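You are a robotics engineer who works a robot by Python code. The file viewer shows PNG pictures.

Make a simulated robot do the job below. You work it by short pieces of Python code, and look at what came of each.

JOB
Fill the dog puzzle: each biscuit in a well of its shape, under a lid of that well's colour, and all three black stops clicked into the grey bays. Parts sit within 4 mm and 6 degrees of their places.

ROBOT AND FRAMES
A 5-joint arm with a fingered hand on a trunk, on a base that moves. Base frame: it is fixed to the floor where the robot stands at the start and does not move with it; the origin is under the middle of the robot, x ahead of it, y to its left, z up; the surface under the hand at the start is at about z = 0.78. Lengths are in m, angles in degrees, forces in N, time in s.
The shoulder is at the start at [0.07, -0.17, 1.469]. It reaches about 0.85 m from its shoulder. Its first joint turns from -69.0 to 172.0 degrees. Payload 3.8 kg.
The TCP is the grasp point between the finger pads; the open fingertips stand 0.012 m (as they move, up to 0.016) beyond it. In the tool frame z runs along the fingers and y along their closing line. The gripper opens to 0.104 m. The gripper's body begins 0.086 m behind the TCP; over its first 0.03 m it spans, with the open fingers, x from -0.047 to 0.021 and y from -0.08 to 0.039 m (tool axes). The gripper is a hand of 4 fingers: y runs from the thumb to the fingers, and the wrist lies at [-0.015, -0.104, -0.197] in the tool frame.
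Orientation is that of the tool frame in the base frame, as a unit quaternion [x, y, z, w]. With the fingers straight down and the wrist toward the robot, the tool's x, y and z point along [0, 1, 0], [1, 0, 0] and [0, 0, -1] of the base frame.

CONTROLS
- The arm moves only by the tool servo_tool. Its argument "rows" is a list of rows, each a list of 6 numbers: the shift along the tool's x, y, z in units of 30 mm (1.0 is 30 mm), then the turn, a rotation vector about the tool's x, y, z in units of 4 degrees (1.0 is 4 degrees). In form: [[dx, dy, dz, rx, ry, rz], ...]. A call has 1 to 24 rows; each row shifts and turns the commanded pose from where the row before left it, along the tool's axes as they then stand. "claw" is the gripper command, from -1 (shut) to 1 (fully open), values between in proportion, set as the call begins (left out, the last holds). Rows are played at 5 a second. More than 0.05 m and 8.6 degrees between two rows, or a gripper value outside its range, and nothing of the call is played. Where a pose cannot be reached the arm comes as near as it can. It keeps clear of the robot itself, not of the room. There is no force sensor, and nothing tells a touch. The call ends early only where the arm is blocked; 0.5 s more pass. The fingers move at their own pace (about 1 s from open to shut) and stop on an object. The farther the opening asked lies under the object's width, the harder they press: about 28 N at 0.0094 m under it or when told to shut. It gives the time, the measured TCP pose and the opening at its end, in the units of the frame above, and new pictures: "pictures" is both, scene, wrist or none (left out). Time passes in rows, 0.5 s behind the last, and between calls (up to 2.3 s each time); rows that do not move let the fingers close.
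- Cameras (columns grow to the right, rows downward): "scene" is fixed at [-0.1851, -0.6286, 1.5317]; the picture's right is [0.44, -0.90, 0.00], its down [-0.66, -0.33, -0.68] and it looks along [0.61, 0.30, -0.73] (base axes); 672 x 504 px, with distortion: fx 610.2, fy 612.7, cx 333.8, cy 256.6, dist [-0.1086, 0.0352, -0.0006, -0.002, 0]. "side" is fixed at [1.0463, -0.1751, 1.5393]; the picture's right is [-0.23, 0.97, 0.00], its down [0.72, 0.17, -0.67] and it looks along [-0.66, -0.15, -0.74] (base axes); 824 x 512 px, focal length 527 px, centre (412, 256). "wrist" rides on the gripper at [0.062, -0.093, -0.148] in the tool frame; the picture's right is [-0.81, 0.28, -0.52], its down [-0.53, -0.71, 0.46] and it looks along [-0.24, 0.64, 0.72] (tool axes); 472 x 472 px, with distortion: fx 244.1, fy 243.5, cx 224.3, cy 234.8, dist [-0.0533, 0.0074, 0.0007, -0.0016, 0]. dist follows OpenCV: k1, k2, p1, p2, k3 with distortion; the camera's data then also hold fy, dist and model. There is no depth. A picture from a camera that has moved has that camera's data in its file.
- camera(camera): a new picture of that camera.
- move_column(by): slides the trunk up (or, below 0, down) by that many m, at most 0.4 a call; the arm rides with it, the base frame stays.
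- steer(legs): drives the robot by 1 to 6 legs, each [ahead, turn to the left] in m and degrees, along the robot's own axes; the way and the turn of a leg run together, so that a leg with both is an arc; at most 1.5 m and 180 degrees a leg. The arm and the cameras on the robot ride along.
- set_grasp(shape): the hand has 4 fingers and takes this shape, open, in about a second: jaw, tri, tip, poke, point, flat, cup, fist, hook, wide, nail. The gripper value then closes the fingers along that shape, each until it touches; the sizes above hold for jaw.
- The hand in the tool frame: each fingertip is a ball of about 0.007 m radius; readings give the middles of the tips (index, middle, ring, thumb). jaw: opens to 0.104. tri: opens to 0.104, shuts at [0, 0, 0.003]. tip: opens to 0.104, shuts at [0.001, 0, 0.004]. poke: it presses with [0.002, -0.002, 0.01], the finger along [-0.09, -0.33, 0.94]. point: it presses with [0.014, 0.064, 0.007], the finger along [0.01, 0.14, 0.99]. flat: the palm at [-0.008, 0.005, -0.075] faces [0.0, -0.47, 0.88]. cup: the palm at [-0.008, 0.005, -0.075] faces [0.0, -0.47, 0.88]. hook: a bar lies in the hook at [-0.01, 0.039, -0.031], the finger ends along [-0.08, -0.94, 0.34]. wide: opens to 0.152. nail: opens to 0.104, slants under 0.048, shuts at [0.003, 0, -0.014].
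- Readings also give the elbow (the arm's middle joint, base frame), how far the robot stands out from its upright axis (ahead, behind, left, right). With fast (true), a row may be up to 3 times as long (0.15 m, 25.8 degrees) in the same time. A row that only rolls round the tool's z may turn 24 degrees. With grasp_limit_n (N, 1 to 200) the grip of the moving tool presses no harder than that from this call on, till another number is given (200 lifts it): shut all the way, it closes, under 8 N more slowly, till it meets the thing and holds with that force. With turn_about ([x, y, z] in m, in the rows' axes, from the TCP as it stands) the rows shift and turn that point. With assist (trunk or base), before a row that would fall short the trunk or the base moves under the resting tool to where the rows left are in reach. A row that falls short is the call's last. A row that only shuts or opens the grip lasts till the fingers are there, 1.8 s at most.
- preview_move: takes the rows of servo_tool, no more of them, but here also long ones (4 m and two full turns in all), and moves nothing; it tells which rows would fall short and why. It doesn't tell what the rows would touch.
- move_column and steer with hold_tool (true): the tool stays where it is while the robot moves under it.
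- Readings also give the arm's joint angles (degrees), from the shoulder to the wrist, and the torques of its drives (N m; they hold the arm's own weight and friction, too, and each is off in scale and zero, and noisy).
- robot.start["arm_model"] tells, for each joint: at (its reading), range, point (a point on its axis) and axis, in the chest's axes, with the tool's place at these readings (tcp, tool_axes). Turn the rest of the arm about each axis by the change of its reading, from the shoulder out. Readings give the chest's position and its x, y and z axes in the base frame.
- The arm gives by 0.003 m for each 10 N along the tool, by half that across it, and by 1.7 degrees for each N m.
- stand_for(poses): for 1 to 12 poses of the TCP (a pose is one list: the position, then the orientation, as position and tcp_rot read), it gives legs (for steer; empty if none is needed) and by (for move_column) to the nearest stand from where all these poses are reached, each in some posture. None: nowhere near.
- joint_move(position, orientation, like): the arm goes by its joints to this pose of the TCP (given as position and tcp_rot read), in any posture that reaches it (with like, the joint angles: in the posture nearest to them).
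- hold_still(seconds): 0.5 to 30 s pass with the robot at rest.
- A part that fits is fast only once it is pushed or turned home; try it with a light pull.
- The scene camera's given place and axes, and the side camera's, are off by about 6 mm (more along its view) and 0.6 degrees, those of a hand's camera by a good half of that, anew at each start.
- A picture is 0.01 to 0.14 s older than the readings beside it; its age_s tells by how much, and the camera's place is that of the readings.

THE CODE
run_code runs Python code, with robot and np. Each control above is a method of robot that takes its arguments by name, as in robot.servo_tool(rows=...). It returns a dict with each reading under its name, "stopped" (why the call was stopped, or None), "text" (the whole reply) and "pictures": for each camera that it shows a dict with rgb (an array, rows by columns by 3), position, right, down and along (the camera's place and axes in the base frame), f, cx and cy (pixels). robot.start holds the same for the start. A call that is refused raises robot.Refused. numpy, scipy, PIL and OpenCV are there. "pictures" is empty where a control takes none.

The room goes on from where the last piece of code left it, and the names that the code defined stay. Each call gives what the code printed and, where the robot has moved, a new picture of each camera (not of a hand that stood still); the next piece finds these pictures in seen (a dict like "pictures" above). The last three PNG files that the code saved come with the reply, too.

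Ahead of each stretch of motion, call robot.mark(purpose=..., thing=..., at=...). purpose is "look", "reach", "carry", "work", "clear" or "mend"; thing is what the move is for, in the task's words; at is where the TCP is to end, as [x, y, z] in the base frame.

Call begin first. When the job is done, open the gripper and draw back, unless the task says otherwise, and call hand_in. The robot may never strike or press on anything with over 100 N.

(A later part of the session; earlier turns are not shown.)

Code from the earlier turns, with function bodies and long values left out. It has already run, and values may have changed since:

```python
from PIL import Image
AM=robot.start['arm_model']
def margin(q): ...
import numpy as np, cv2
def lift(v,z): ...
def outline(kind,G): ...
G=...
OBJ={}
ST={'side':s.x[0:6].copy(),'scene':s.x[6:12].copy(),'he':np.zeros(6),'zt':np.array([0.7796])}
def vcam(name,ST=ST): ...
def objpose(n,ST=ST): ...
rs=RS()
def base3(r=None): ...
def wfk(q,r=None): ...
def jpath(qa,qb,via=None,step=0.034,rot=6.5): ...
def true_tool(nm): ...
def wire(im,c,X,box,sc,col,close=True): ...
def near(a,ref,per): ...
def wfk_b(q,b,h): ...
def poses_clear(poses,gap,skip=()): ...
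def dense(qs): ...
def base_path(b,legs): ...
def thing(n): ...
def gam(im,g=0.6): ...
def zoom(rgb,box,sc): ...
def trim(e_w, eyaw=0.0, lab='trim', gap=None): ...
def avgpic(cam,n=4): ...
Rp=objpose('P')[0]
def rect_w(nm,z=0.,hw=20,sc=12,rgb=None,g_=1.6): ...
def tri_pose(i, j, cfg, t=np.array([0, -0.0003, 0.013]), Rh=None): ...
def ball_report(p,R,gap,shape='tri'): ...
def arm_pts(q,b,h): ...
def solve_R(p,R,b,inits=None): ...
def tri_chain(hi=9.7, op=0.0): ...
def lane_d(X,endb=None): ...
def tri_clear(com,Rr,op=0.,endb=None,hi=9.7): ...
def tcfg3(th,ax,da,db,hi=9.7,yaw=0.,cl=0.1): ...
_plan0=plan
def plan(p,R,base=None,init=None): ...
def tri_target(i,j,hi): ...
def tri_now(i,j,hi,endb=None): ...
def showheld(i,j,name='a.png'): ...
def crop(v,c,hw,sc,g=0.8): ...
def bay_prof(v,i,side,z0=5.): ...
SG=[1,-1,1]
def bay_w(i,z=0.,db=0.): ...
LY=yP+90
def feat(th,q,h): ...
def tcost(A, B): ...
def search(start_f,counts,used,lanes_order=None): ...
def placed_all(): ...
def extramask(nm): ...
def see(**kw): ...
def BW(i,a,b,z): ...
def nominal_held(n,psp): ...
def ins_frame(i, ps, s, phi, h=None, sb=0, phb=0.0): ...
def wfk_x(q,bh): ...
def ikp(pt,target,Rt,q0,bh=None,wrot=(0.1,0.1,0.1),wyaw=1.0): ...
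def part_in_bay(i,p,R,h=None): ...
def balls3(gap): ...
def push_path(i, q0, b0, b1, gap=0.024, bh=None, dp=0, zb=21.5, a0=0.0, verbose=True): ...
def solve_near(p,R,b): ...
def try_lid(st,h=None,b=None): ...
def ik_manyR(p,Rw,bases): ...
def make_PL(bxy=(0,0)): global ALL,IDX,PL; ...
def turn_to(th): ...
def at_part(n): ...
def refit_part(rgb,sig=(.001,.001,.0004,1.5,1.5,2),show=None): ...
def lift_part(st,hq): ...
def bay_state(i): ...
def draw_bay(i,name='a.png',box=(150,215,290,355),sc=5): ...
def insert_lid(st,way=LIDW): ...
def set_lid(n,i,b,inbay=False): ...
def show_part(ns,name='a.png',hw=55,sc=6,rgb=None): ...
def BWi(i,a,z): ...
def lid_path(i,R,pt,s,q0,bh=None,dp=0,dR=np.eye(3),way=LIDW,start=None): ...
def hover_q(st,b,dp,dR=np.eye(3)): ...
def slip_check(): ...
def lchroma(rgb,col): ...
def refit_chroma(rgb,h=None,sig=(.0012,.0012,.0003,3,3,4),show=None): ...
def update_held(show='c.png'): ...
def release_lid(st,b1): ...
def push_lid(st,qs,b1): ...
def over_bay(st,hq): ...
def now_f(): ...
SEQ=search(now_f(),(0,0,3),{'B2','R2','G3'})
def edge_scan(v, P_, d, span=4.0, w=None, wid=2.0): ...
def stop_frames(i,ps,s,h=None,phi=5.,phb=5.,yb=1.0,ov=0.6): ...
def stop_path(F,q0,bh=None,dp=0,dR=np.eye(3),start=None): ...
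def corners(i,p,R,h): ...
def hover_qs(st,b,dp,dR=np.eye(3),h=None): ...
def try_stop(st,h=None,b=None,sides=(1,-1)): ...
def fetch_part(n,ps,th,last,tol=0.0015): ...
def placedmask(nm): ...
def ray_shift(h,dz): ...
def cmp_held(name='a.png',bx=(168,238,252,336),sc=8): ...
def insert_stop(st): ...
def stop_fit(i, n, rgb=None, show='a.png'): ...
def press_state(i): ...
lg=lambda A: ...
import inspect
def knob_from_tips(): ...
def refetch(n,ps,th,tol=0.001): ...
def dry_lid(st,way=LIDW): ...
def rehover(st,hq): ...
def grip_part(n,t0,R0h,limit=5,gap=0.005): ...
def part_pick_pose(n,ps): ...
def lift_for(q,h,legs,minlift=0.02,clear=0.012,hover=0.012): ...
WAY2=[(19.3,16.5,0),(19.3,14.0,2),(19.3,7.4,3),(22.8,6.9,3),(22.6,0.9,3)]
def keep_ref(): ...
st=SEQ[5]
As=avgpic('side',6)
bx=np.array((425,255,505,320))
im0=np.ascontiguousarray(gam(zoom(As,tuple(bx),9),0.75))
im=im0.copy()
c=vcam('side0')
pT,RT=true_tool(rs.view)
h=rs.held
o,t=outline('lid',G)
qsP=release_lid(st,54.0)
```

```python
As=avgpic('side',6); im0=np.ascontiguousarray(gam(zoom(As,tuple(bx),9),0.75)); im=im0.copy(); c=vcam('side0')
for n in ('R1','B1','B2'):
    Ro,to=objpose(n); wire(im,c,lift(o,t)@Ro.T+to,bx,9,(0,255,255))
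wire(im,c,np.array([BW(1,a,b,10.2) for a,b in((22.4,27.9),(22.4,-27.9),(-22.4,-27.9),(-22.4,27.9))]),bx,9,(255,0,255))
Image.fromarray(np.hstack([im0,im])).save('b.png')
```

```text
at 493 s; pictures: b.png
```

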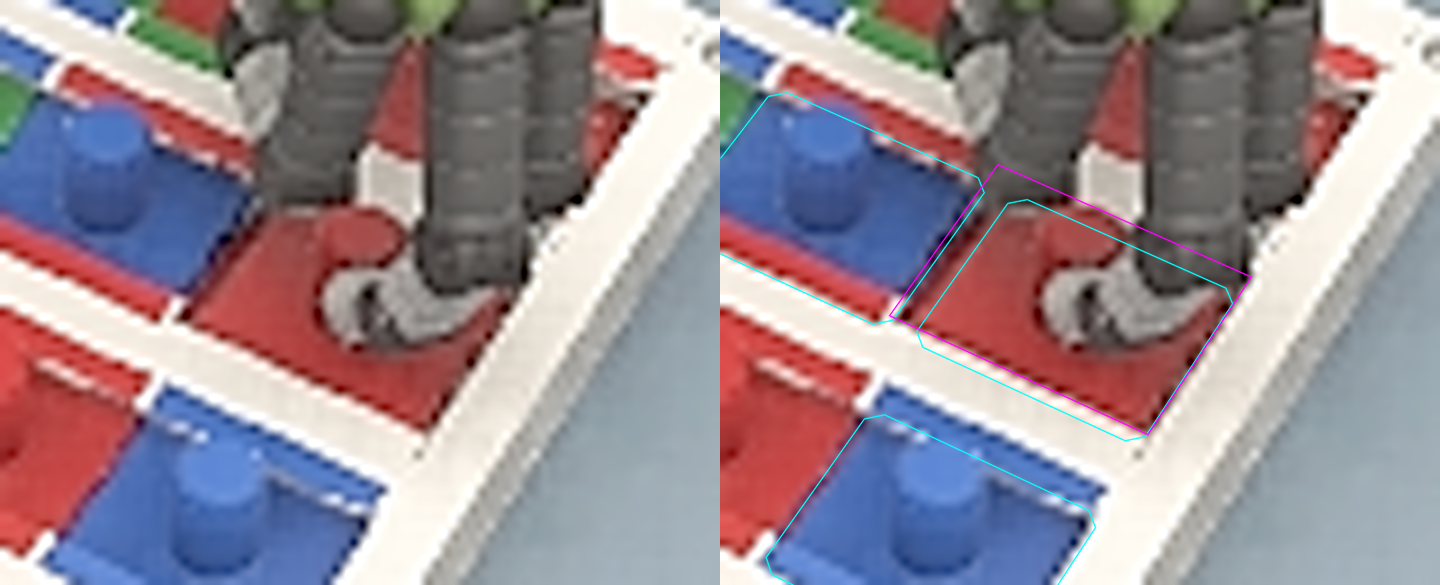

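```python
push_lid(st,qsP,54.5)
```

```text
[push] t 496 [ 0.4377 -0.2751  0.8247] psi 44.7 err [-1.8 -5.5  1.1] h 1.376 gap 0.0221
  w211 K1:8 P0:8 P1:10 | true [ 0.4383 -0.2755  0.8244] psi 44.70 -cmd [-1.2 -5.9  0.8] [ 0.39  0.15 -0.16]
[[0.0086, 0.0191, 0.0044], [-0.0089, 0.0176, 0.0039], [-0.0251, -0.0066, -0.0617], [-0.0007, -0.0199, 0.0032]] [-2.26, 6.31, 0.62, 1.43, 0.08, 0.38, 0.0]
at 496 s; pictures: scene, wrist, side, a.png
```

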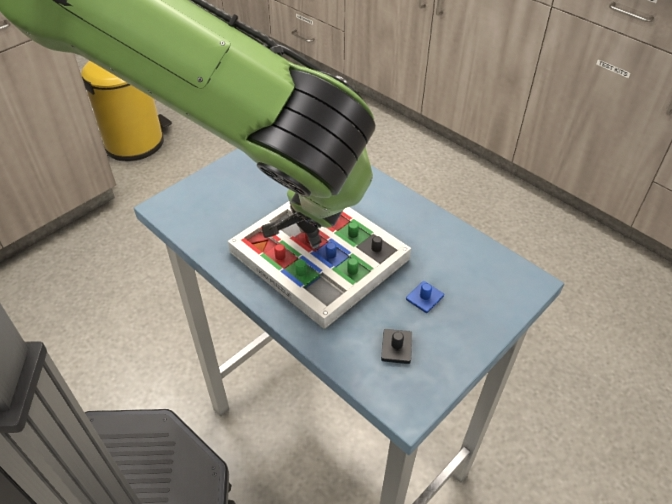

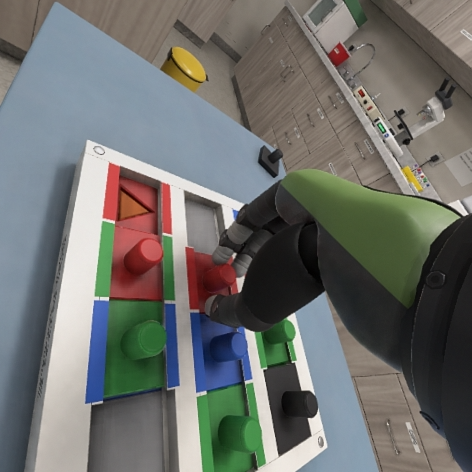

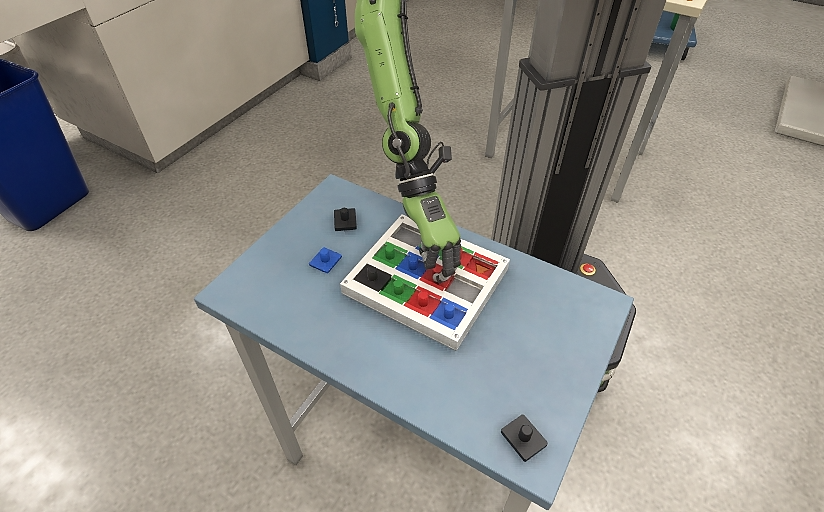

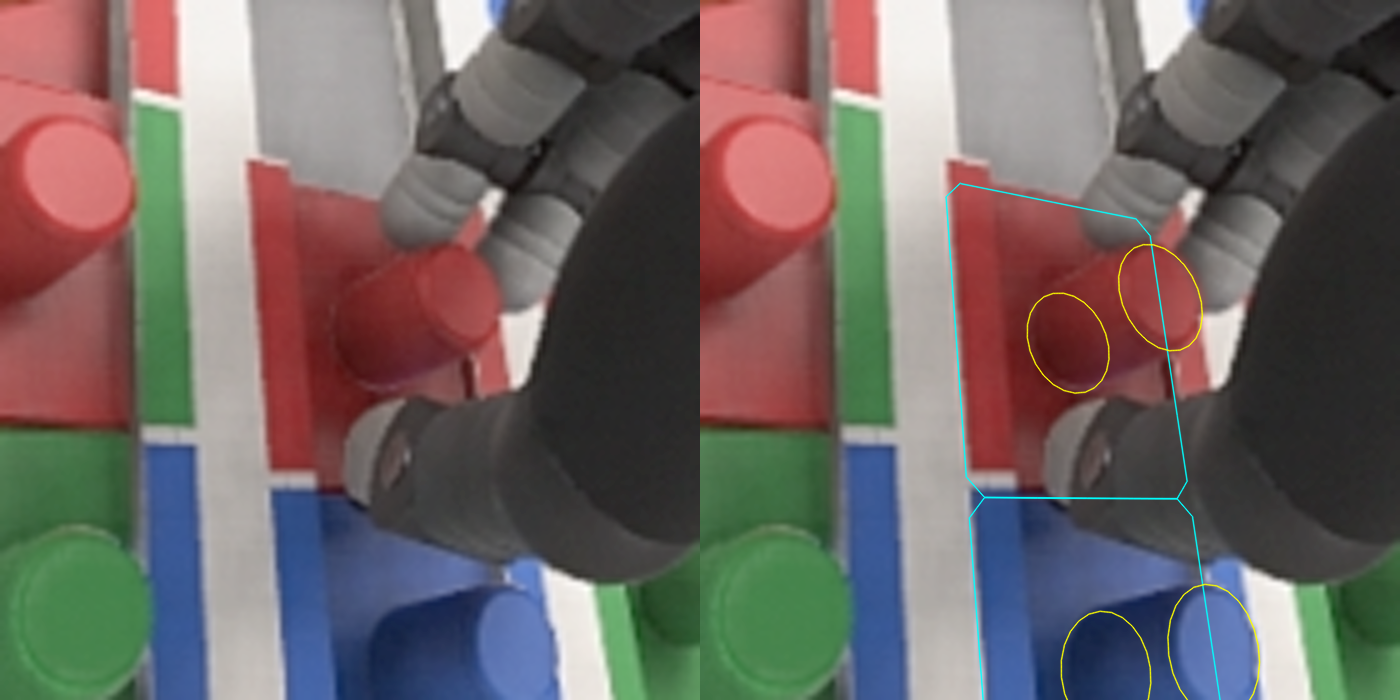

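```python
A=avgpic('wrist',6); wp=BW(1,0,-27.9,0); print(G['lidT'] if 'lidT' in G else outline('lid',G)[1])
tl=outline('lid',G)[1]*1000
a=rect_w(rs.view,z=tl,hw=25,sc=12,rgb=A,g_=1.3); b_=rect_w(rs.view,z=10.2,hw=25,sc=12,rgb=A,g_=1.3)
wp=BW(1,0,-178.8,0); c_=rect_w(rs.view,z=tl,hw=25,sc=12,rgb=A,g_=1.3)
Image.fromarray(np.hstack([a,b_])).save('b.png')
```

```text
0.004472551927455643
at 496 s; pictures: b.png
```

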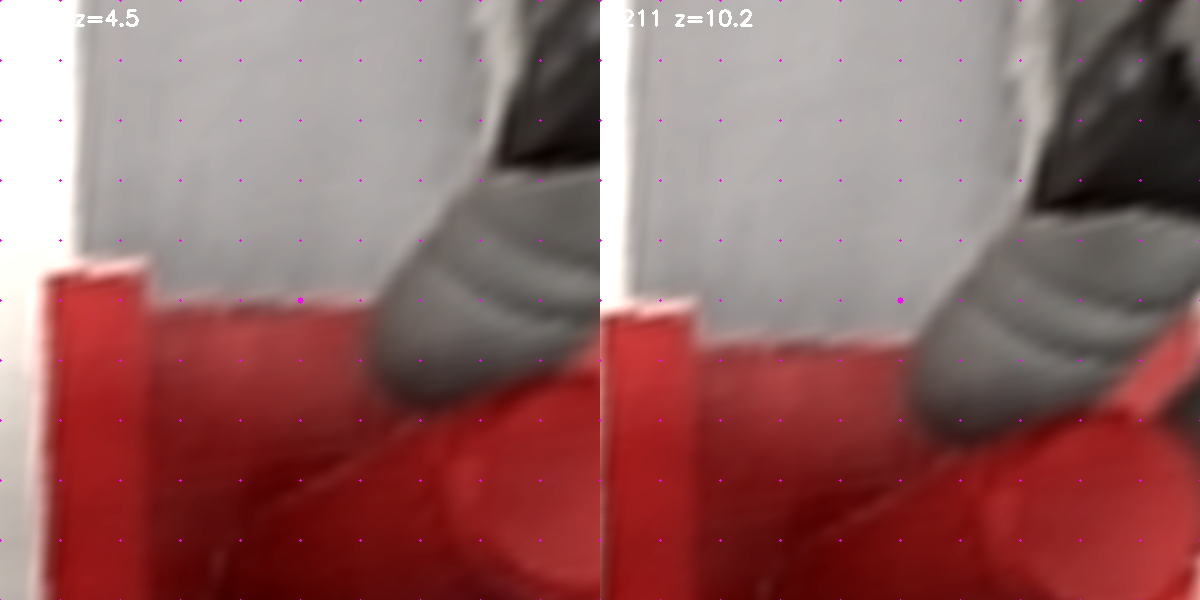

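```python
trim(-Rp[:,1]*SG[1]*0.0018,lab='push'); see(); A=avgpic('wrist',6); wp=BW(1,0,-27.9,0)
Image.fromarray(np.hstack([rect_w(rs.view,z=z_,hw=25,sc=12,rgb=A,g_=1.3) for z_ in (tl,10.2)])).save('b.png'); print(rs.r['fingertips'],rs.r['joint torques'])
```

```text
trim [-0.55 -1.71 -0.  ] -0.0 lean [ 0.15  0.15 -0.  ]
[push] t 496 [ 0.437  -0.2761  0.8238] psi 44.8 err [-2.  -4.8  0.2] h 1.376 gap 0.0222
  w212 K1:8 P0:7 P1:10 | true [ 0.4381 -0.2769  0.8244] psi 44.80 -cmd [-0.9 -5.6  0.7] [ 0.39  0.02 -0.06]
[[0.0088, 0.0197, 0.0045], [-0.0092, 0.0191, 0.0036], [-0.0251, -0.0066, -0.0617], [-0.0007, -0.0199, 0.0032]] [-3.43, 6.12, 0.62, 1.18, 0.04, 0.18, -0.03]
at 496 s; pictures: scene, wrist, side, b.png
```

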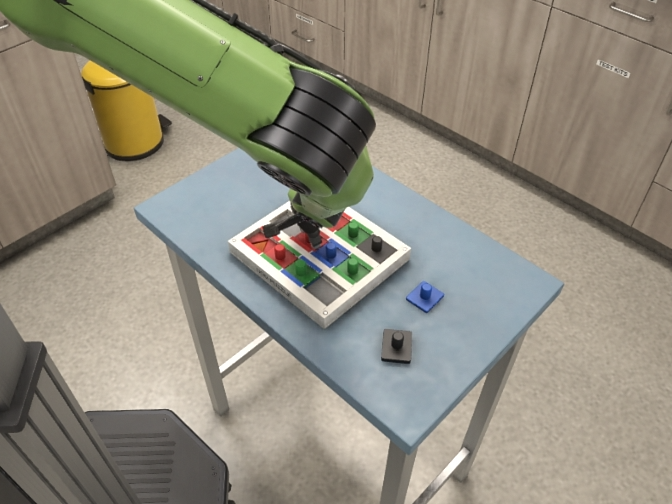

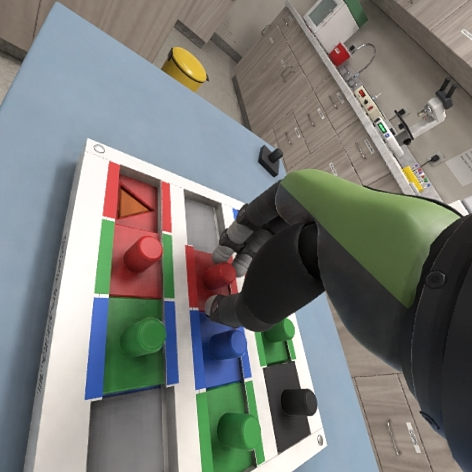

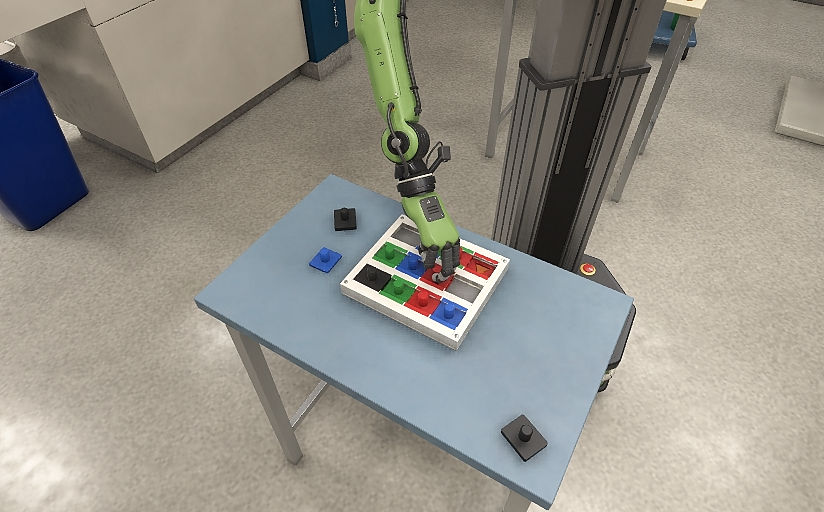

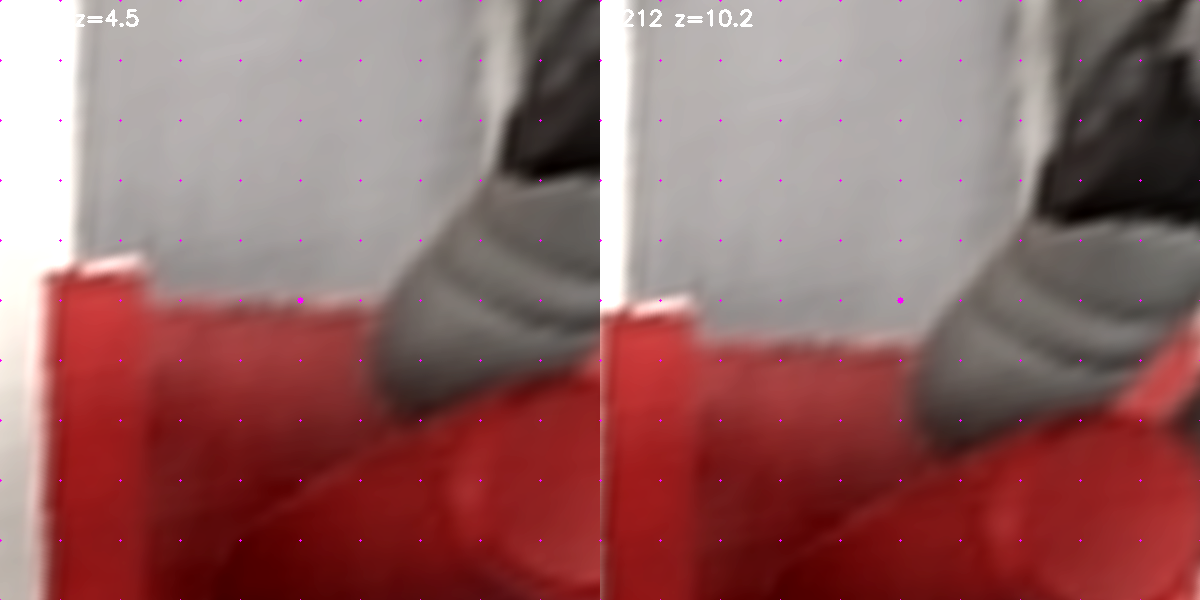

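```python
def rect_top(cam,rgb,z,i,a0,a1,b0,b1,sc=5,g_=1.2,marks=()):
    ga=np.arange(a0*sc,a1*sc)/sc+.5/sc; gb=np.arange(b0*sc,b1*sc)/sc+.5/sc; B_,A_=np.meshgrid(gb[::-1],ga[::-1])
    uv=cam.proj(bay_w(i)+np.c_[A_.ravel(),B_.ravel(),0*A_.ravel()+z]@Rp.T/1000).reshape(A_.shape+(2,)).astype(np.float32)
    im=cv2.remap(rgb,uv[...,0],uv[...,1],cv2.INTER_CUBIC); im=np.ascontiguousarray(np.clip((im.astype(float)-10)*g_,0,255).astype(np.uint8))
    P=lambda a,b:(int(round((b1-b)*sc*16)),int(round((a1-a)*sc*16)))
    for m in marks:
        if m[0]=='c': cv2.circle(im,P(m[1],m[2]),int(m[3]*sc*16),(255,255,0),1,cv2.LINE_AA,4)
        else: cv2.line(im,P(a0,m[1]),P(a1,m[1]),(255,0,255),1,cv2.LINE_AA,4)
    return im
c=vcam(rs.view); pos=[53.3,103.3,153.3]
ims=[rect_top(c,A,27.1,1,-25,25,-200,40,6,marks=[('c',0,-b,7.3) for b in pos]),rect_top(c,A,4.5,1,-25,25,-200,40,6,marks=[('l',-28.3-50*k) for k in range(4)]),rect_top(c,A,10.2,1,-25,25,-200,40,6,marks=[('l',27.9),('l',-27.9),('l',-178.3)])]
Image.fromarray(np.vstack(ims)).save('b.png'); print(G)
```

```text
{'lidL': 0.04962514716716941, 'lidW': 0.04361573367519201, 'lidC': 0.0028652782691996324, 'lidT': 0.004472551927455643, 'lidH': 0.027075892944609308, 'stL': 0.05453767379197562, 'stW': 0.04341039880014859, 'stC': 0.0025389432565776204, 'stT': 0.008837847655527186, 'stH': 0.030657630156615608, 'kD': 0.016678741450854653, 'sq': 0.020388875273333038, 'ci': 0.023104721880513504, 'tr': 0.02785937525610611, 'trC': 0.0004994194830025982, 'bT': 0.01101548154297532, 'inL': 0.20663694659830042, 'pitch': 0.061840360701866395, 'cell': 0.050302748025976944, 'bayW': 0.04463086078912837, 'lipW': 0.03391403563381648, 'strW': 0.05043723034024652, 'strL': 0.047975647618703536, 'top': 0.027595062312049386, 'dF': 0.010220915933905929, 'dW':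 0.014585915690664397, 'wsq': 0.023018376599556793, 'wci': 0.02562189586447233, 'wtr': 0.031012545667490246, 'wtrO': -0.003218824299526893, 'wch': 0.0009849214502596316, 'wcd': 0.001155301484714291, 'tW': 0.03828928476495234}
at 496 s; pictures: b.png
```

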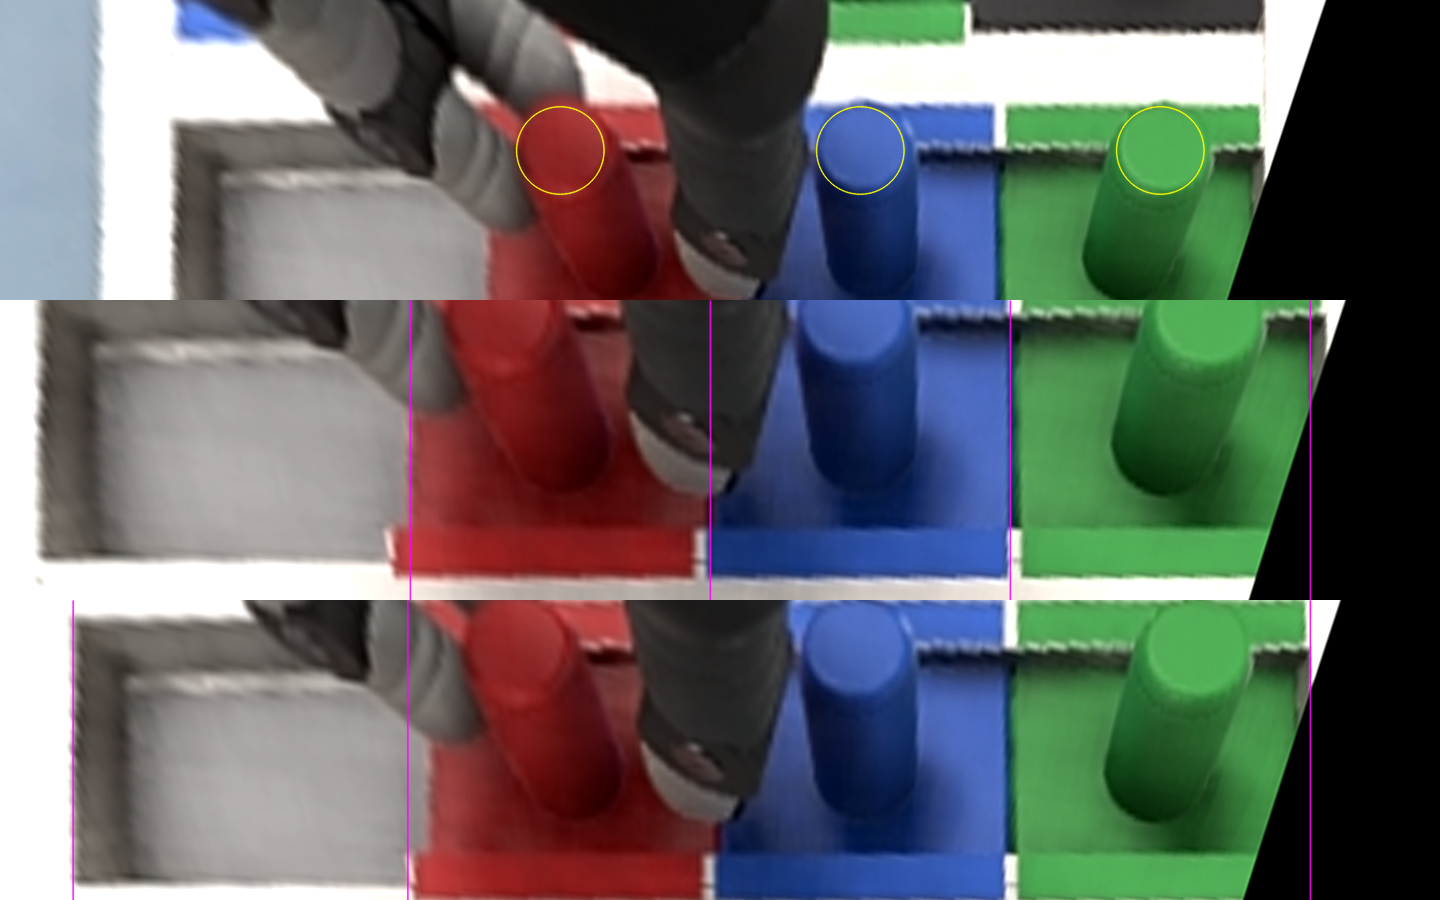

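```python
for n,b in (('R1',53.5),('B1',103.5),('G1',153.6)): set_lid(n,1,b)
st=SEQ[6]; print(st,np.degrees(ST['B3'][2])); b=base3(); rs.dp0=np.array([-0.001,-0.0058,0.0008])
for th in (25,b[2]):
  for ps in (st['psp']-5,st['psp'],st['psp']+5,st['psp']+10):
    try: q,h=plan(part_pick_pose(st['n'],ps)-rs.dp0,ps,(b[0],b[1],th)); print(round(th,1),round(ps,1),np.round(q,1),round(h,3),round(margin(q),1))
    except Exception as e: print(th,ps,e)
for th in (b[2],35,40):
  for d in (0,5,10):
    print('place',round(th,1),st['ps']+d); try_lid(dict(st,psp=st['psp']+d,ps=st['ps']+d),None,(b[0],b[1],th))
```

```text
{'n': 'B3', 'lane': 0, 'thp': np.float64(25.0), 'psp': np.float64(-22.498910903165537), 'th': np.float64(40.0), 'ps': np.int64(65), 's': -1} 164.63383922685858
25 -27.5 [-44.9  57.3  73.9 -18.4  98.2] 1.382 21.1
25 -22.5 [-43.7  56.2  70.8 -13.1  92.7] 1.387 22.3
25 -17.5 [-43.7  56.4  69.   -8.2  88.9] 1.387 22.3
25 -12.5 [-44.4  57.1  67.8  -3.6  85.8] 1.384 21.6
29.8 -27.5 [-31.2  44.5  49.5  -5.7  85.4] 1.453 34.8
29.8 -22.5 [-34.1  46.3  51.7  -2.9  84.1] 1.442 31.9
29.8 -17.5 [-36.5  47.9  53.    0.5  82.5] 1.432 29.5
29.8 -12.5 [-38.7  49.6  53.9   4.   80.8] 1.423 27.3
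place 29.8 65
1 no ik
side -1 h 1.394 margin 2.1 [[0.4, -5.5, -0.0], [-0.0, -8.4, 0.0], [-0.0, -8.2, 0.0], [-0.2, -10.1, 0.0]]
push with thumb ball z 21.5..21.8, over top >2.5, others >8.5, lean <12.2, margin 4.2, xy err 0.01
place 29.8 70
1 no ik
side -1 h 1.385 margin 0.2 [[0.6, -5.4, -0.0], [-0.1, -8.4, 0.0], [-0.0, -8.3, 0.0], [-0.3, -10.3, 0.0]]
push with thumb ball z 21.6..21.9, over top >2.5, others >8.7, lean <12.5, margin 2.4, xy err 0.00
place 29.8 75
1 no ik
-1 no ik
place 35 65
1 no ik
side -1 h 1.412 margin 2.9 [[0.3, -5.9, -0.0], [-0.0, -8.4, 0.0], [-0.0, -8.2, 0.0], [-0.2, -9.8, 0.0]]
push with thumb ball z 21.5..21.7, over top >2.5, others >8.5, lean <10.6, margin 5.1, xy err 0.00
place 35 70
1 no ik
side -1 h 1.402 margin 0.7 [[0.4, -5.7, -0.0], [-0.1, -8.4, 0.0], [-0.0, -8.2, 0.0], [-0.2, -10.0, 0.0]]
push with thumb ball z 21.5..22.0, over top >2.5, others >8.7, lean <10.7, margin 2.7, xy err 0.00
place 35 75
1 no ik
-1 no ik
place 40 65
1 no ik
side -1 h 1.430 margin 4.3 [[0.2, -6.2, -0.0], [-0.0, -8.3, 0.0], [-0.0, -8.2, 0.0], [-0.2, -9.6, 0.0]]
push with thumb ball z 21.5..21.7, over top >2.5, others >8.5, lean <10.1, margin 6.6, xy err 0.00
place 40 70
1 no ik
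side -1 h 1.417 margin 1.7 [[0.3, -6.0, -0.0], [-0.0, -8.3, 0.0], [-0.0, -8.2, 0.0], [-0.2, -9.7, 0.0]]
push with thumb ball z 21.5..22.0, over top >2.5, others >8.7, lean <10.2, margin 3.8, xy err 0.00
place 40 75
1 no ik
-1 no ik
at 496 s; pictures: none, as the robot has not moved
```

```python
def sim_step(n,lane,thp,ps,th,s):
    b=base3(); k=OBJ[n]['kind']; psp=near(np.degrees(ST[n][2])-(LY-ps),20,180); out=[]
    for psp in (psp,psp-180,psp+180):
        if not -60<psp<110: continue
        try: qp,hp=plan(part_pick_pose(n,psp),psp,(b[0],b[1],thp))
        except Exception: continue
        if margin(qp)<2 or hp>1.46: continue
        h=nominal_held(n,psp); old=rs.held; rs.held=h; OBJ[n]['gone']=True
        try:
            st_=dict(n=n,lane=lane,thp=thp,psp=psp,th=th,ps=ps,s=s); bb=(b[0],b[1],th)
            q,hh=(hover_q if k=='lid' else hover_qs)(st_,bb,np.zeros(3))
            if k=='lid': R,pt=ins_frame(lane,ps,s,8.); qs=lid_path(lane,R,pt,s,q,(bb,hh))
            else: qs=stop_path(stop_frames(lane,ps,s,h),q,(bb,hh))
            m=min(margin(x) for x in qs); bp=base_path((b[0],b[1],thp),[(0,th-thp)] if abs(th-thp)>1.2 else []); js=dense(jpath(qp,q))
            for H in np.r_[np.arange(max(hp+0.03,hh+0.012),1.486,0.008),1.486]:
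                c=poses_clear([wfk_b(qp,x,H) for x in bp]+[wfk_b(x,bp[-1],H) for x in js],0.012)
                if c[0]>0.014: break
            out.append((st_,round(hp,3),round(margin(qp),1),round(hh,3),round(m,1),round(H,3),round(c[0]*1000,1),c[1],int(np.abs(q-qp).max())))
        except AssertionError: pass
        finally: rs.held=old; OBJ[n]['gone']=False
    return out
th0=round(base3()[2],1)
for thp,th in ((th0,th0),(th0,40),(40,40)):
  for ps in (55,60,65,70):
    for o in sim_step('B3',0,thp,ps,th,-1): print(thp,th,ps,round(o[0]['psp'],1),o[1:])
```

```text
29.8 29.8 55 -32.5 (np.float64(1.457), np.float64(35.9), np.float64(1.414), np.float64(6.3), np.float64(1.486), np.float64(27.2), 'P', 55)
29.8 29.8 60 -27.5 (np.float64(1.448), np.float64(33.4), np.float64(1.403), np.float64(4.1), np.float64(1.478), np.float64(30.0), 'P', 54)
29.8 29.8 65 -22.5 (np.float64(1.439), np.float64(31.1), np.float64(1.394), np.float64(2.0), np.float64(1.469), np.float64(30.0), 'table', 54)
29.8 29.8 70 -17.5 (np.float64(1.43), np.float64(29.0), np.float64(1.386), np.float64(0.2), np.float64(1.46), np.float64(30.0), 'table', 54)
29.8 40 55 -32.5 (np.float64(1.457), np.float64(35.9), np.float64(1.459), np.float64(10.5), np.float64(1.486), np.float64(-7.0), 'K2', 59)
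29.8 40 60 -27.5 (np.float64(1.448), np.float64(33.4), np.float64(1.443), np.float64(7.3), np.float64(1.486), np.float64(0.0), 'K2', 59)
29.8 40 65 -22.5 (np.float64(1.439), np.float64(31.1), np.float64(1.43), np.float64(4.3), np.float64(1.486), np.float64(0.0), 'K2', 58)
29.8 40 70 -17.5 (np.float64(1.43), np.float64(29.0), np.float64(1.417), np.float64(1.7), np.float64(1.486), np.float64(8.6), 'K2', 58)
at 496 s; pictures: none, as the robot has not moved
```

```python
import time; T0=time.time()
print(np.degrees(ST['K3'][2]),np.degrees(ST['K1'][2]))
res=[]
for n,lane in (('K3',0),('K3',1),('K1',1),('K1',0)):
  for thp,th in ((th0,th0),(th0,45),(th0,55),(th0,67.5),(45,45),(55,55),(67.5,67.5)):
    for ps in (20,35,50,65,80,95):
      for s in (1,-1):
        if time.time()-T0>200: break
        for o in sim_step(n,lane,thp,ps,th,s):
            if o[4]>2 and o[6]>11: res.append(o); print(n,lane,thp,th,ps,s,round(o[0]['psp'],1),[float(x) if not isinstance(x,str) else x for x in o[1:]])
print(time.time()-T0)
```

```text
-160.27391133568662 -133.3068924878458
1.1214642524719238
at 496 s; pictures: none, as the robot has not moved
```

```python
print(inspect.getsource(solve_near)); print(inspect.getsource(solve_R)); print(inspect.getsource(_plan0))
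for s_ in SEQ[7:]:
    print(s_, sim_step(s_['n'],s_['lane'],s_['thp'],s_['ps'],s_['th'],s_['s']))
    try_stop(s_)
    print(plan(part_pick_pose(s_['n'],s_['psp']),s_['psp'],(0,0,s_['thp'])))
```

```text
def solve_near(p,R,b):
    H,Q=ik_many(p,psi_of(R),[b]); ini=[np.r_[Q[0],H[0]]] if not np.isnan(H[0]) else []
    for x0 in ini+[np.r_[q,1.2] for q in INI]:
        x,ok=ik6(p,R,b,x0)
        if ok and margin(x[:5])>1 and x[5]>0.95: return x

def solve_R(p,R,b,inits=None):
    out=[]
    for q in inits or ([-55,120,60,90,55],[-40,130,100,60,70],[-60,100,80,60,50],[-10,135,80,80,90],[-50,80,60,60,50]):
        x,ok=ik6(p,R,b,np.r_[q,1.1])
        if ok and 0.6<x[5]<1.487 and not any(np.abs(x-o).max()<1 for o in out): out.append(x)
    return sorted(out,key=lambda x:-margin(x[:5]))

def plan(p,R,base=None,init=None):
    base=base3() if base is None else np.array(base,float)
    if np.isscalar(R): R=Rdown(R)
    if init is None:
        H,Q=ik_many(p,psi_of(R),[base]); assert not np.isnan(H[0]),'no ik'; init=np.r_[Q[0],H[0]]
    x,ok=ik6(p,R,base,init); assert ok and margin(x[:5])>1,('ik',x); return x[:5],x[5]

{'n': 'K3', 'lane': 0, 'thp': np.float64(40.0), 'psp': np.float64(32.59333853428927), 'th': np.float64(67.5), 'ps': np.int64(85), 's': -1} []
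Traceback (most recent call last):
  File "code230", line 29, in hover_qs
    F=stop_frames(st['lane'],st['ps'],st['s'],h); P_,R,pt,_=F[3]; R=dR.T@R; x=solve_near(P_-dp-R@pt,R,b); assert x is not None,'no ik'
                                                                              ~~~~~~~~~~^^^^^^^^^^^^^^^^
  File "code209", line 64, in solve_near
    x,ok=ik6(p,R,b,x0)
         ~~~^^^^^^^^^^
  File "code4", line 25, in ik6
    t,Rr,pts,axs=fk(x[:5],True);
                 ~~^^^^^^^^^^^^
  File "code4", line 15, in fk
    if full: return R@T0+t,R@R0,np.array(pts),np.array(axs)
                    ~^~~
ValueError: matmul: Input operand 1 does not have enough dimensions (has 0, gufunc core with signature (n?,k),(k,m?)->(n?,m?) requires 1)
at 496 s; pictures: none, as the robot has not moved
```

```python
import linecache, types, dis
src=''.join(linecache.getlines('code4')); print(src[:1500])
def gl(co):
    s={i.argval for i in dis.get_instructions(co) if i.opname=='LOAD_GLOBAL'}
    for k in co.co_consts:
        if isinstance(k,types.CodeType): s|=gl(k)
    return s
mine='Q A c e h b a p q o t im im0 old res pos bx tl Ps Pc As Ac tg Rg ta Ra tb Rb R_ t_ hh s2 th0 T0 ims b_ c_ ps th n bb d dh ok good pT RT it f r ex T x info sgm Ro to s_ s thp lane src'.split()
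for k,v in list(globals().items()):
    if isinstance(v,types.FunctionType) and v.__globals__ is globals():
        u=gl(v.__code__)&set(mine)
        if u: print(k,u)
```

```text
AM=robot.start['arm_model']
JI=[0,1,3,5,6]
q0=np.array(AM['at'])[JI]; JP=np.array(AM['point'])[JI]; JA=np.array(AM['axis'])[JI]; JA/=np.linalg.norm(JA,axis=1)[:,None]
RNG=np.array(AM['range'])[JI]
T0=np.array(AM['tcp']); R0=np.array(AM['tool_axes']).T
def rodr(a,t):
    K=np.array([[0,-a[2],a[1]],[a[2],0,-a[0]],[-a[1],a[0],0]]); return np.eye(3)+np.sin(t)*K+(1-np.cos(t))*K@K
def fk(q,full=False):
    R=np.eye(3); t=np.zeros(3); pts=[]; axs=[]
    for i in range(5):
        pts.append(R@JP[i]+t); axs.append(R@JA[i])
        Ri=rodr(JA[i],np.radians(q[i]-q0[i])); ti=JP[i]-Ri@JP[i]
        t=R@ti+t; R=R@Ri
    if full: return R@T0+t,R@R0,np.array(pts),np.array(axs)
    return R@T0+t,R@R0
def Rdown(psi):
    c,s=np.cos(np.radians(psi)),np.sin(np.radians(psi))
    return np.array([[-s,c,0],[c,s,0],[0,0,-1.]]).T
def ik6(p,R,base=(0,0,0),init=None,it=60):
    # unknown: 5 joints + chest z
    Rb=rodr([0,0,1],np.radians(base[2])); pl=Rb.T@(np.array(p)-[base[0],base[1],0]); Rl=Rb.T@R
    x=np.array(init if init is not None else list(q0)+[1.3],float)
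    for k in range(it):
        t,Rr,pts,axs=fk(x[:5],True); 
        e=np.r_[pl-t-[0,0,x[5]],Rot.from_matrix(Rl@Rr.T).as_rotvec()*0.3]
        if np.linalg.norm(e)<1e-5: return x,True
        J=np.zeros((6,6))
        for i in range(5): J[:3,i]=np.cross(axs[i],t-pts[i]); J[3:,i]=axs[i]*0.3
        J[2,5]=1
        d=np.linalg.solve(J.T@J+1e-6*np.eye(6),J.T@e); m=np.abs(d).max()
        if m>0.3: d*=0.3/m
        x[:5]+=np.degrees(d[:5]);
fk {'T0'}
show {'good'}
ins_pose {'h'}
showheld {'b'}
at 496 s; pictures: none, as the robot has not moved
```

```python
import re
T0=np.array(AM['tcp']); print(wfk(rs.q)[0], wfk(rs.q)[0]+rs.dp, true_tool(rs.view)[0])
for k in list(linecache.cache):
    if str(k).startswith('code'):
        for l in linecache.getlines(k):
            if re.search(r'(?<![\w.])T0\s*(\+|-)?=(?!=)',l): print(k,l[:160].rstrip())
```

```text
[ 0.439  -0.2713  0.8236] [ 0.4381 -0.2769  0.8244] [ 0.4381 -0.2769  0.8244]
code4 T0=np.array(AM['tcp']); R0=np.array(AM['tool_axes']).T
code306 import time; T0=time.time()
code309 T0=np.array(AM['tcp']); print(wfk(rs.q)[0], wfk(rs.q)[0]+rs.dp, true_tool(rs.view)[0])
at 496 s; pictures: none, as the robot has not moved
```

```python
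tm_=time.time(); res=[]
for n,lane in (('K3',0),('K3',1),('K1',1),('K1',0)):
  for thp,th in ((th0,th0),(th0,45),(th0,55),(th0,67.5),(45,45),(55,55),(67.5,67.5)):
    for ps in (20,35,50,65,80,95):
      for s in (1,-1):
        if time.time()-tm_>240: break
        for o in sim_step(n,lane,thp,ps,th,s):
            if o[4]>2 and o[6]>11: res.append(o); print(n,lane,thp,th,ps,s,round(o[0]['psp'],1),[float(x) if not isinstance(x,str) else x for x in o[1:]])
print(time.time()-tm_)
```

```text
K3 0 29.8 67.5 80 -1 27.6 [1.395, 14.1, 1.426, 7.0, 1.47, 21.2, 'R1', 35.0]
K3 1 29.8 29.8 65 1 12.6 [1.438, 22.8, 1.304, 2.7, 1.468, 30.0, 'table', 51.0]
K3 1 29.8 29.8 65 -1 12.6 [1.438, 22.8, 1.318, 3.9, 1.468, 30.0, 'table', 59.0]
K3 1 29.8 67.5 80 -1 27.6 [1.395, 14.1, 1.444, 3.2, 1.464, 16.8, 'B2', 18.0]
K1 1 29.8 29.8 50 1 24.6 [1.127, 10.0, 1.315, 3.5, 1.327, 16.1, 'B2', 55.0]
K1 1 29.8 29.8 50 -1 24.6 [1.127, 10.0, 1.33, 7.6, 1.342, 18.1, 'P', 76.0]
K1 1 29.8 29.8 65 1 39.6 [1.082, 17.4, 1.304, 2.7, 1.316, 18.0, 'P', 51.0]
K1 1 29.8 29.8 65 -1 39.6 [1.082, 17.4, 1.318, 3.9, 1.33, 17.5, 'P', 62.0]
K1 1 29.8 45 50 1 24.6 [1.127, 10.0, 1.391, 2.5, 1.403, 18.2, 'P', 69.0]
K1 1 29.8 45 50 -1 24.6 [1.127, 10.0, 1.431, 12.2, 1.443, 18.2, 'P', 92.0]
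K1 1 29.8 45 65 -1 39.6 [1.082, 17.4, 1.395, 4.1, 1.407, 18.1, 'P', 76.0]
K1 1 29.8 55 50 1 24.6 [1.127, 10.0, 1.438, 6.1, 1.45, 18.2, 'P', 79.0]
K1 1 29.8 55 65 -1 39.6 [1.082, 17.4, 1.443, 7.3, 1.455, 18.2, 'P', 81.0]
K1 1 29.8 67.5 65 1 39.6 [1.082, 17.4, 1.443, 4.2, 1.455, 18.2, 'P', 82.0]
K1 1 29.8 67.5 80 -1 54.6 [1.036, 18.7, 1.444, 3.2, 1.456, 18.2, 'P', 81.0]
K1 1 45 45 50 1 24.6 [1.215, 7.9, 1.391, 2.5, 1.403, 18.2, 'P', 54.0]
K1 1 45 45 50 -1 24.6 [1.215, 7.9, 1.431, 12.2, 1.443, 18.2, 'P', 77.0]
K1 1 45 45 65 -1 39.6 [1.204, 12.2, 1.395, 4.1, 1.407, 18.1, 'P', 60.0]
K1 1 55 55 50 1 24.6 [1.268, 10.1, 1.438, 6.1, 1.45, 17.9, 'B2', 50.0]
K1 1 55 55 65 -1 39.6 [1.264, 12.9, 1.443, 7.3, 1.455, 18.2, 'P', 57.0]
K1 1 67.5 67.5 65 1 39.6 [1.333, 17.3, 1.443, 4.2, 1.463, 18.3, 'B2', 34.0]
K1 1 67.5 67.5 80 -1 54.6 [1.309, 15.3, 1.444, 3.2, 1.456, 15.8, 'B2', 46.0]
K1 0 29.8 29.8 50 -1 24.6 [1.127, 10.0, 1.412, 8.2, 1.424, 17.0, 'G1', 97.0]
K1 0 29.8 45 50 1 24.6 [1.127, 10.0, 1.424, 4.7, 1.444, 19.3, 'G1', 90.0]
K1 0 29.8 45 50 -1 24.6 [1.127, 10.0, 1.479, 16.4, 1.486, 12.6, 'G1', 103.0]
K1 0 29.8 45 65 -1 39.6 [1.082, 17.4, 1.431, 5.5, 1.451, 21.1, 'G1', 92.0]
K1 0 29.8 55 50 1 24.6 [1.127, 10.0, 1.45, 10.1, 1.47, 18.2, 'G1', 96.0]
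K1 0 29.8 55 65 -1 39.6 [1.082, 17.4, 1.457, 11.3, 1.477, 20.6, 'G2', 95.0]
K1 0 29.8 67.5 65 1 39.6 [1.082, 17.4, 1.414, 8.5, 1.442, 20.0, 'G1', 98.0]
K1 0 29.8 67.5 80 -1 54.6 [1.036, 18.7, 1.426, 7.0, 1.446, 16.0, 'G2', 98.0]
K1 0 45 45 50 1 24.6 [1.215, 7.9, 1.424, 4.7, 1.444, 17.4, 'G1', 75.0]
K1 0 45 45 50 -1 24.6 [1.215, 7.9, 1.479, 16.4, 1.486, 11.7, 'G1', 88.0]
K1 0 45 45 65 -1 39.6 [1.204, 12.2, 1.431, 5.5, 1.451, 20.2, 'G1', 77.0]
K1 0 55 55 50 1 24.6 [1.268, 10.1, 1.45, 10.1, 1.47, 14.1, 'G1', 67.0]
K1 0 55 55 65 -1 39.6 [1.264, 12.9, 1.457, 11.3, 1.477, 18.1, 'G1', 70.0]
K1 0 67.5 67.5 65 1 39.6 [1.333, 17.3, 1.414, 8.5, 1.458, 19.9, 'R2', 64.0]
K1 0 67.5 67.5 80 -1 54.6 [1.309, 15.3, 1.426, 7.0, 1.454, 18.5, 'B1', 61.0]
32.63591933250427
at 496 s; pictures: none, as the robot has not moved
```

```python
st=dict(n='B3',lane=0,thp=th0,psp=-29.5,th=th0,ps=58,s=-1); try_lid(st,None,base3())
rs.dp0=np.array([-0.0025,-0.0055,0.0008])
t0,R0h=fetch_part(st['n'],st['psp'],st['thp'],thing('R1'),tol=0.001)
```

```text
1 no ik
side -1 h 1.407 margin 4.9 [[0.2, -5.8, 0.0], [-0.0, -8.4, -0.0], [-0.0, -8.2, -0.0], [-0.1, -9.8, -0.0]]
push with thumb ball z 21.5..21.6, over top >2.9, others >8.5, lean <11.6, margin 7.3, xy err 0.05
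B3 clearance [(53.2, 'K3'), (55.5, 'P')]
[col] t 498 [ 0.4371 -0.2781  0.9315] psi 44.8 err [-1.9 -6.8  0.9] h 1.483 gap 0.0236
[swing] t 502 [ 0.4301 -0.4854  0.8354] psi -29.2 err [-2.2 -4.  -0.7] h 1.483 gap 0.0309
  w213 K3:4 B3:6 P0:6 P1:4 P2:3 | true [ 0.429  -0.4861  0.8365] psi -29.43 -cmd [-3.3 -4.7  0.4] [-0.53 -0.43  0.07]
part check (array([ 0.12, -0.2 , -0.  ]), array([0.1 , 0.11, 0.  ]), 1)
correction mm [ 0.85 -0.77] deg -0.07
[centre] t 503 [ 0.4308 -0.4895  0.8654] psi -29.3 err [-2.4 -7.3 -0.3] h 1.483 gap 0.0309
[col] t 504 [ 0.4312 -0.4888  0.8074] psi -29.3 err [-2.  -6.6  0.7] h 1.424 gap 0.0309
  w214 B3:7 P0:5 P1:5 P2:4 | true [ 0.4303 -0.4881  0.807 ] psi -29.42 -cmd [-2.9 -5.9  0.2] [-0.33 -0.33  0.15]
part in tool [ 0.8  0.9 25. ] 0.0309
at 505 s; pictures: scene, wrist, side, a.png
```

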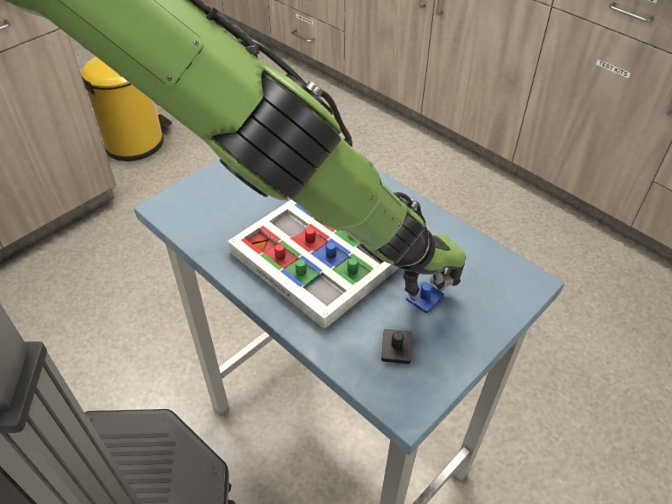

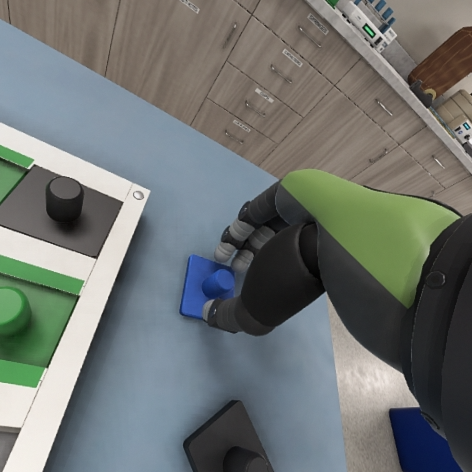

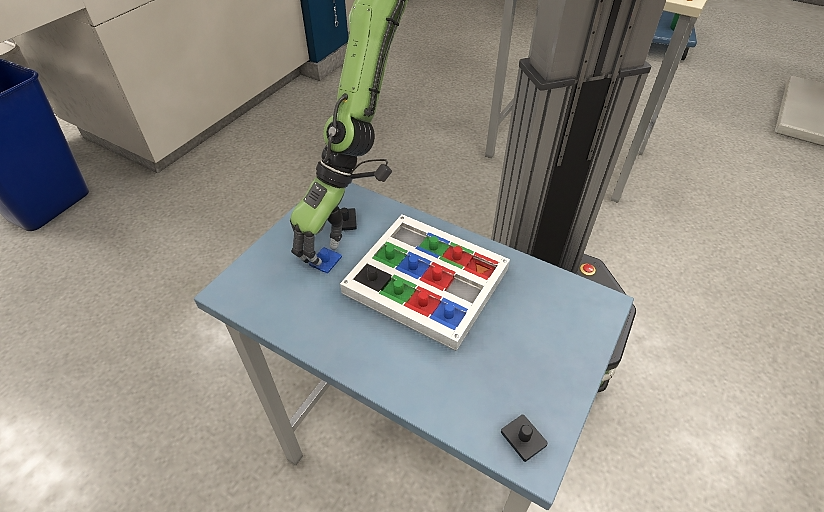

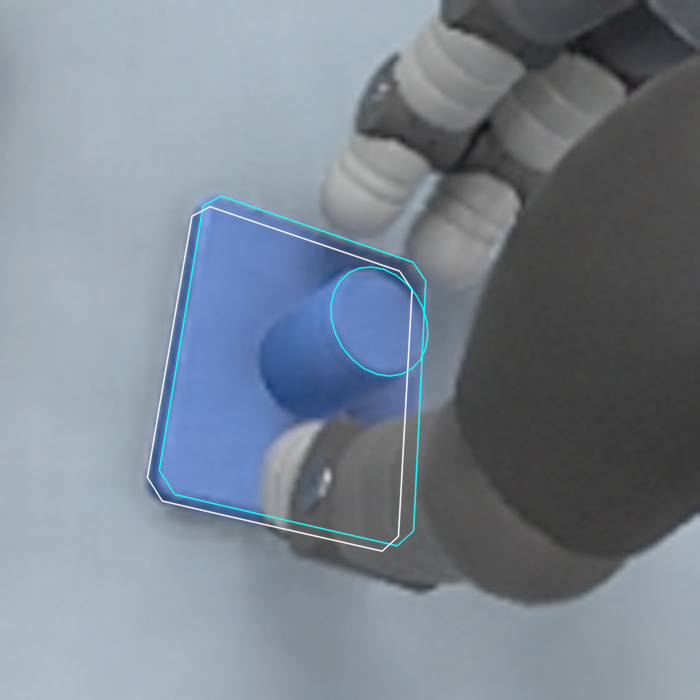

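```python
good=grip_part(st['n'],t0,R0h); try_lid(st,rs.held,base3())
if good:
    rs.dp0=np.array([-0.002,-0.0055,0.0005]); ok=lift_part(st,hover_q); print(ok,rs.r['fingertips'],rs.r['finger_gap']); refit_chroma(rs.rgb_l,show='c.png')
```

```text
[grip] t 507 [ 0.4302 -0.4871  0.8052] psi -29.3 err [-3.  -4.9 -1.5] h 1.424 gap 0.0123
[0.0089, 0.0138, 0.0041] [-0.009, 0.0124, 0.0042] [0.0, -0.0127, 0.0031]
knob from tips [ 0.8  1.8 14.5]
held lid t mm [ 0.79  1.9  25.12] change [0.22 0.35 0.12] [ 0.31  0.07 -0.1 ] sd [0.22 0.22 0.27] [0.34 0.4  0.2 ] rms 6.5
fingers have travel to spare: True
1 no ik
side -1 h 1.407 margin 5.0 [[0.2, -5.8, 0.0], [-0.0, -8.4, -0.0], [-0.0, -8.2, -0.0], [-0.1, -9.8, -0.0]]
push with thumb ball z 21.5..21.6, over top >3.0, others >8.5, lean <11.4, margin 7.3, xy err 0.07
lift 0.038 to 1.462 clear (np.float64(0.01566252687818246), 'G1')
[col] t 508 [ 0.4309 -0.4881  0.8446] psi -29.3 err [-2.3 -5.9 -0.1] h 1.462 gap 0.0123
held lid t mm [ 0.51  1.35 25.1 ] change [ 0.08 -0.   -0.07] [ 1.48 -0.96  0.19] sd [0.25 0.22 0.33] [0.38 0.54 0.21] rms 6.0
True [[0.0089, 0.0138, 0.0041], [-0.009, 0.0124, 0.0042], [-0.0252, -0.0051, -0.0639], [0.0, -0.0127, 0.0031]] 0.0123
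held lid t mm [ 0.33  0.97 24.77] change [ 0.29 -0.37 -0.33] [ 0.05 -1.24  0.33] sd [0.23 0.21 0.26] [0.33 0.43 0.15] rms 7.2
at 508 s; pictures: scene, wrist, side, a.png, b.png, c.png
```

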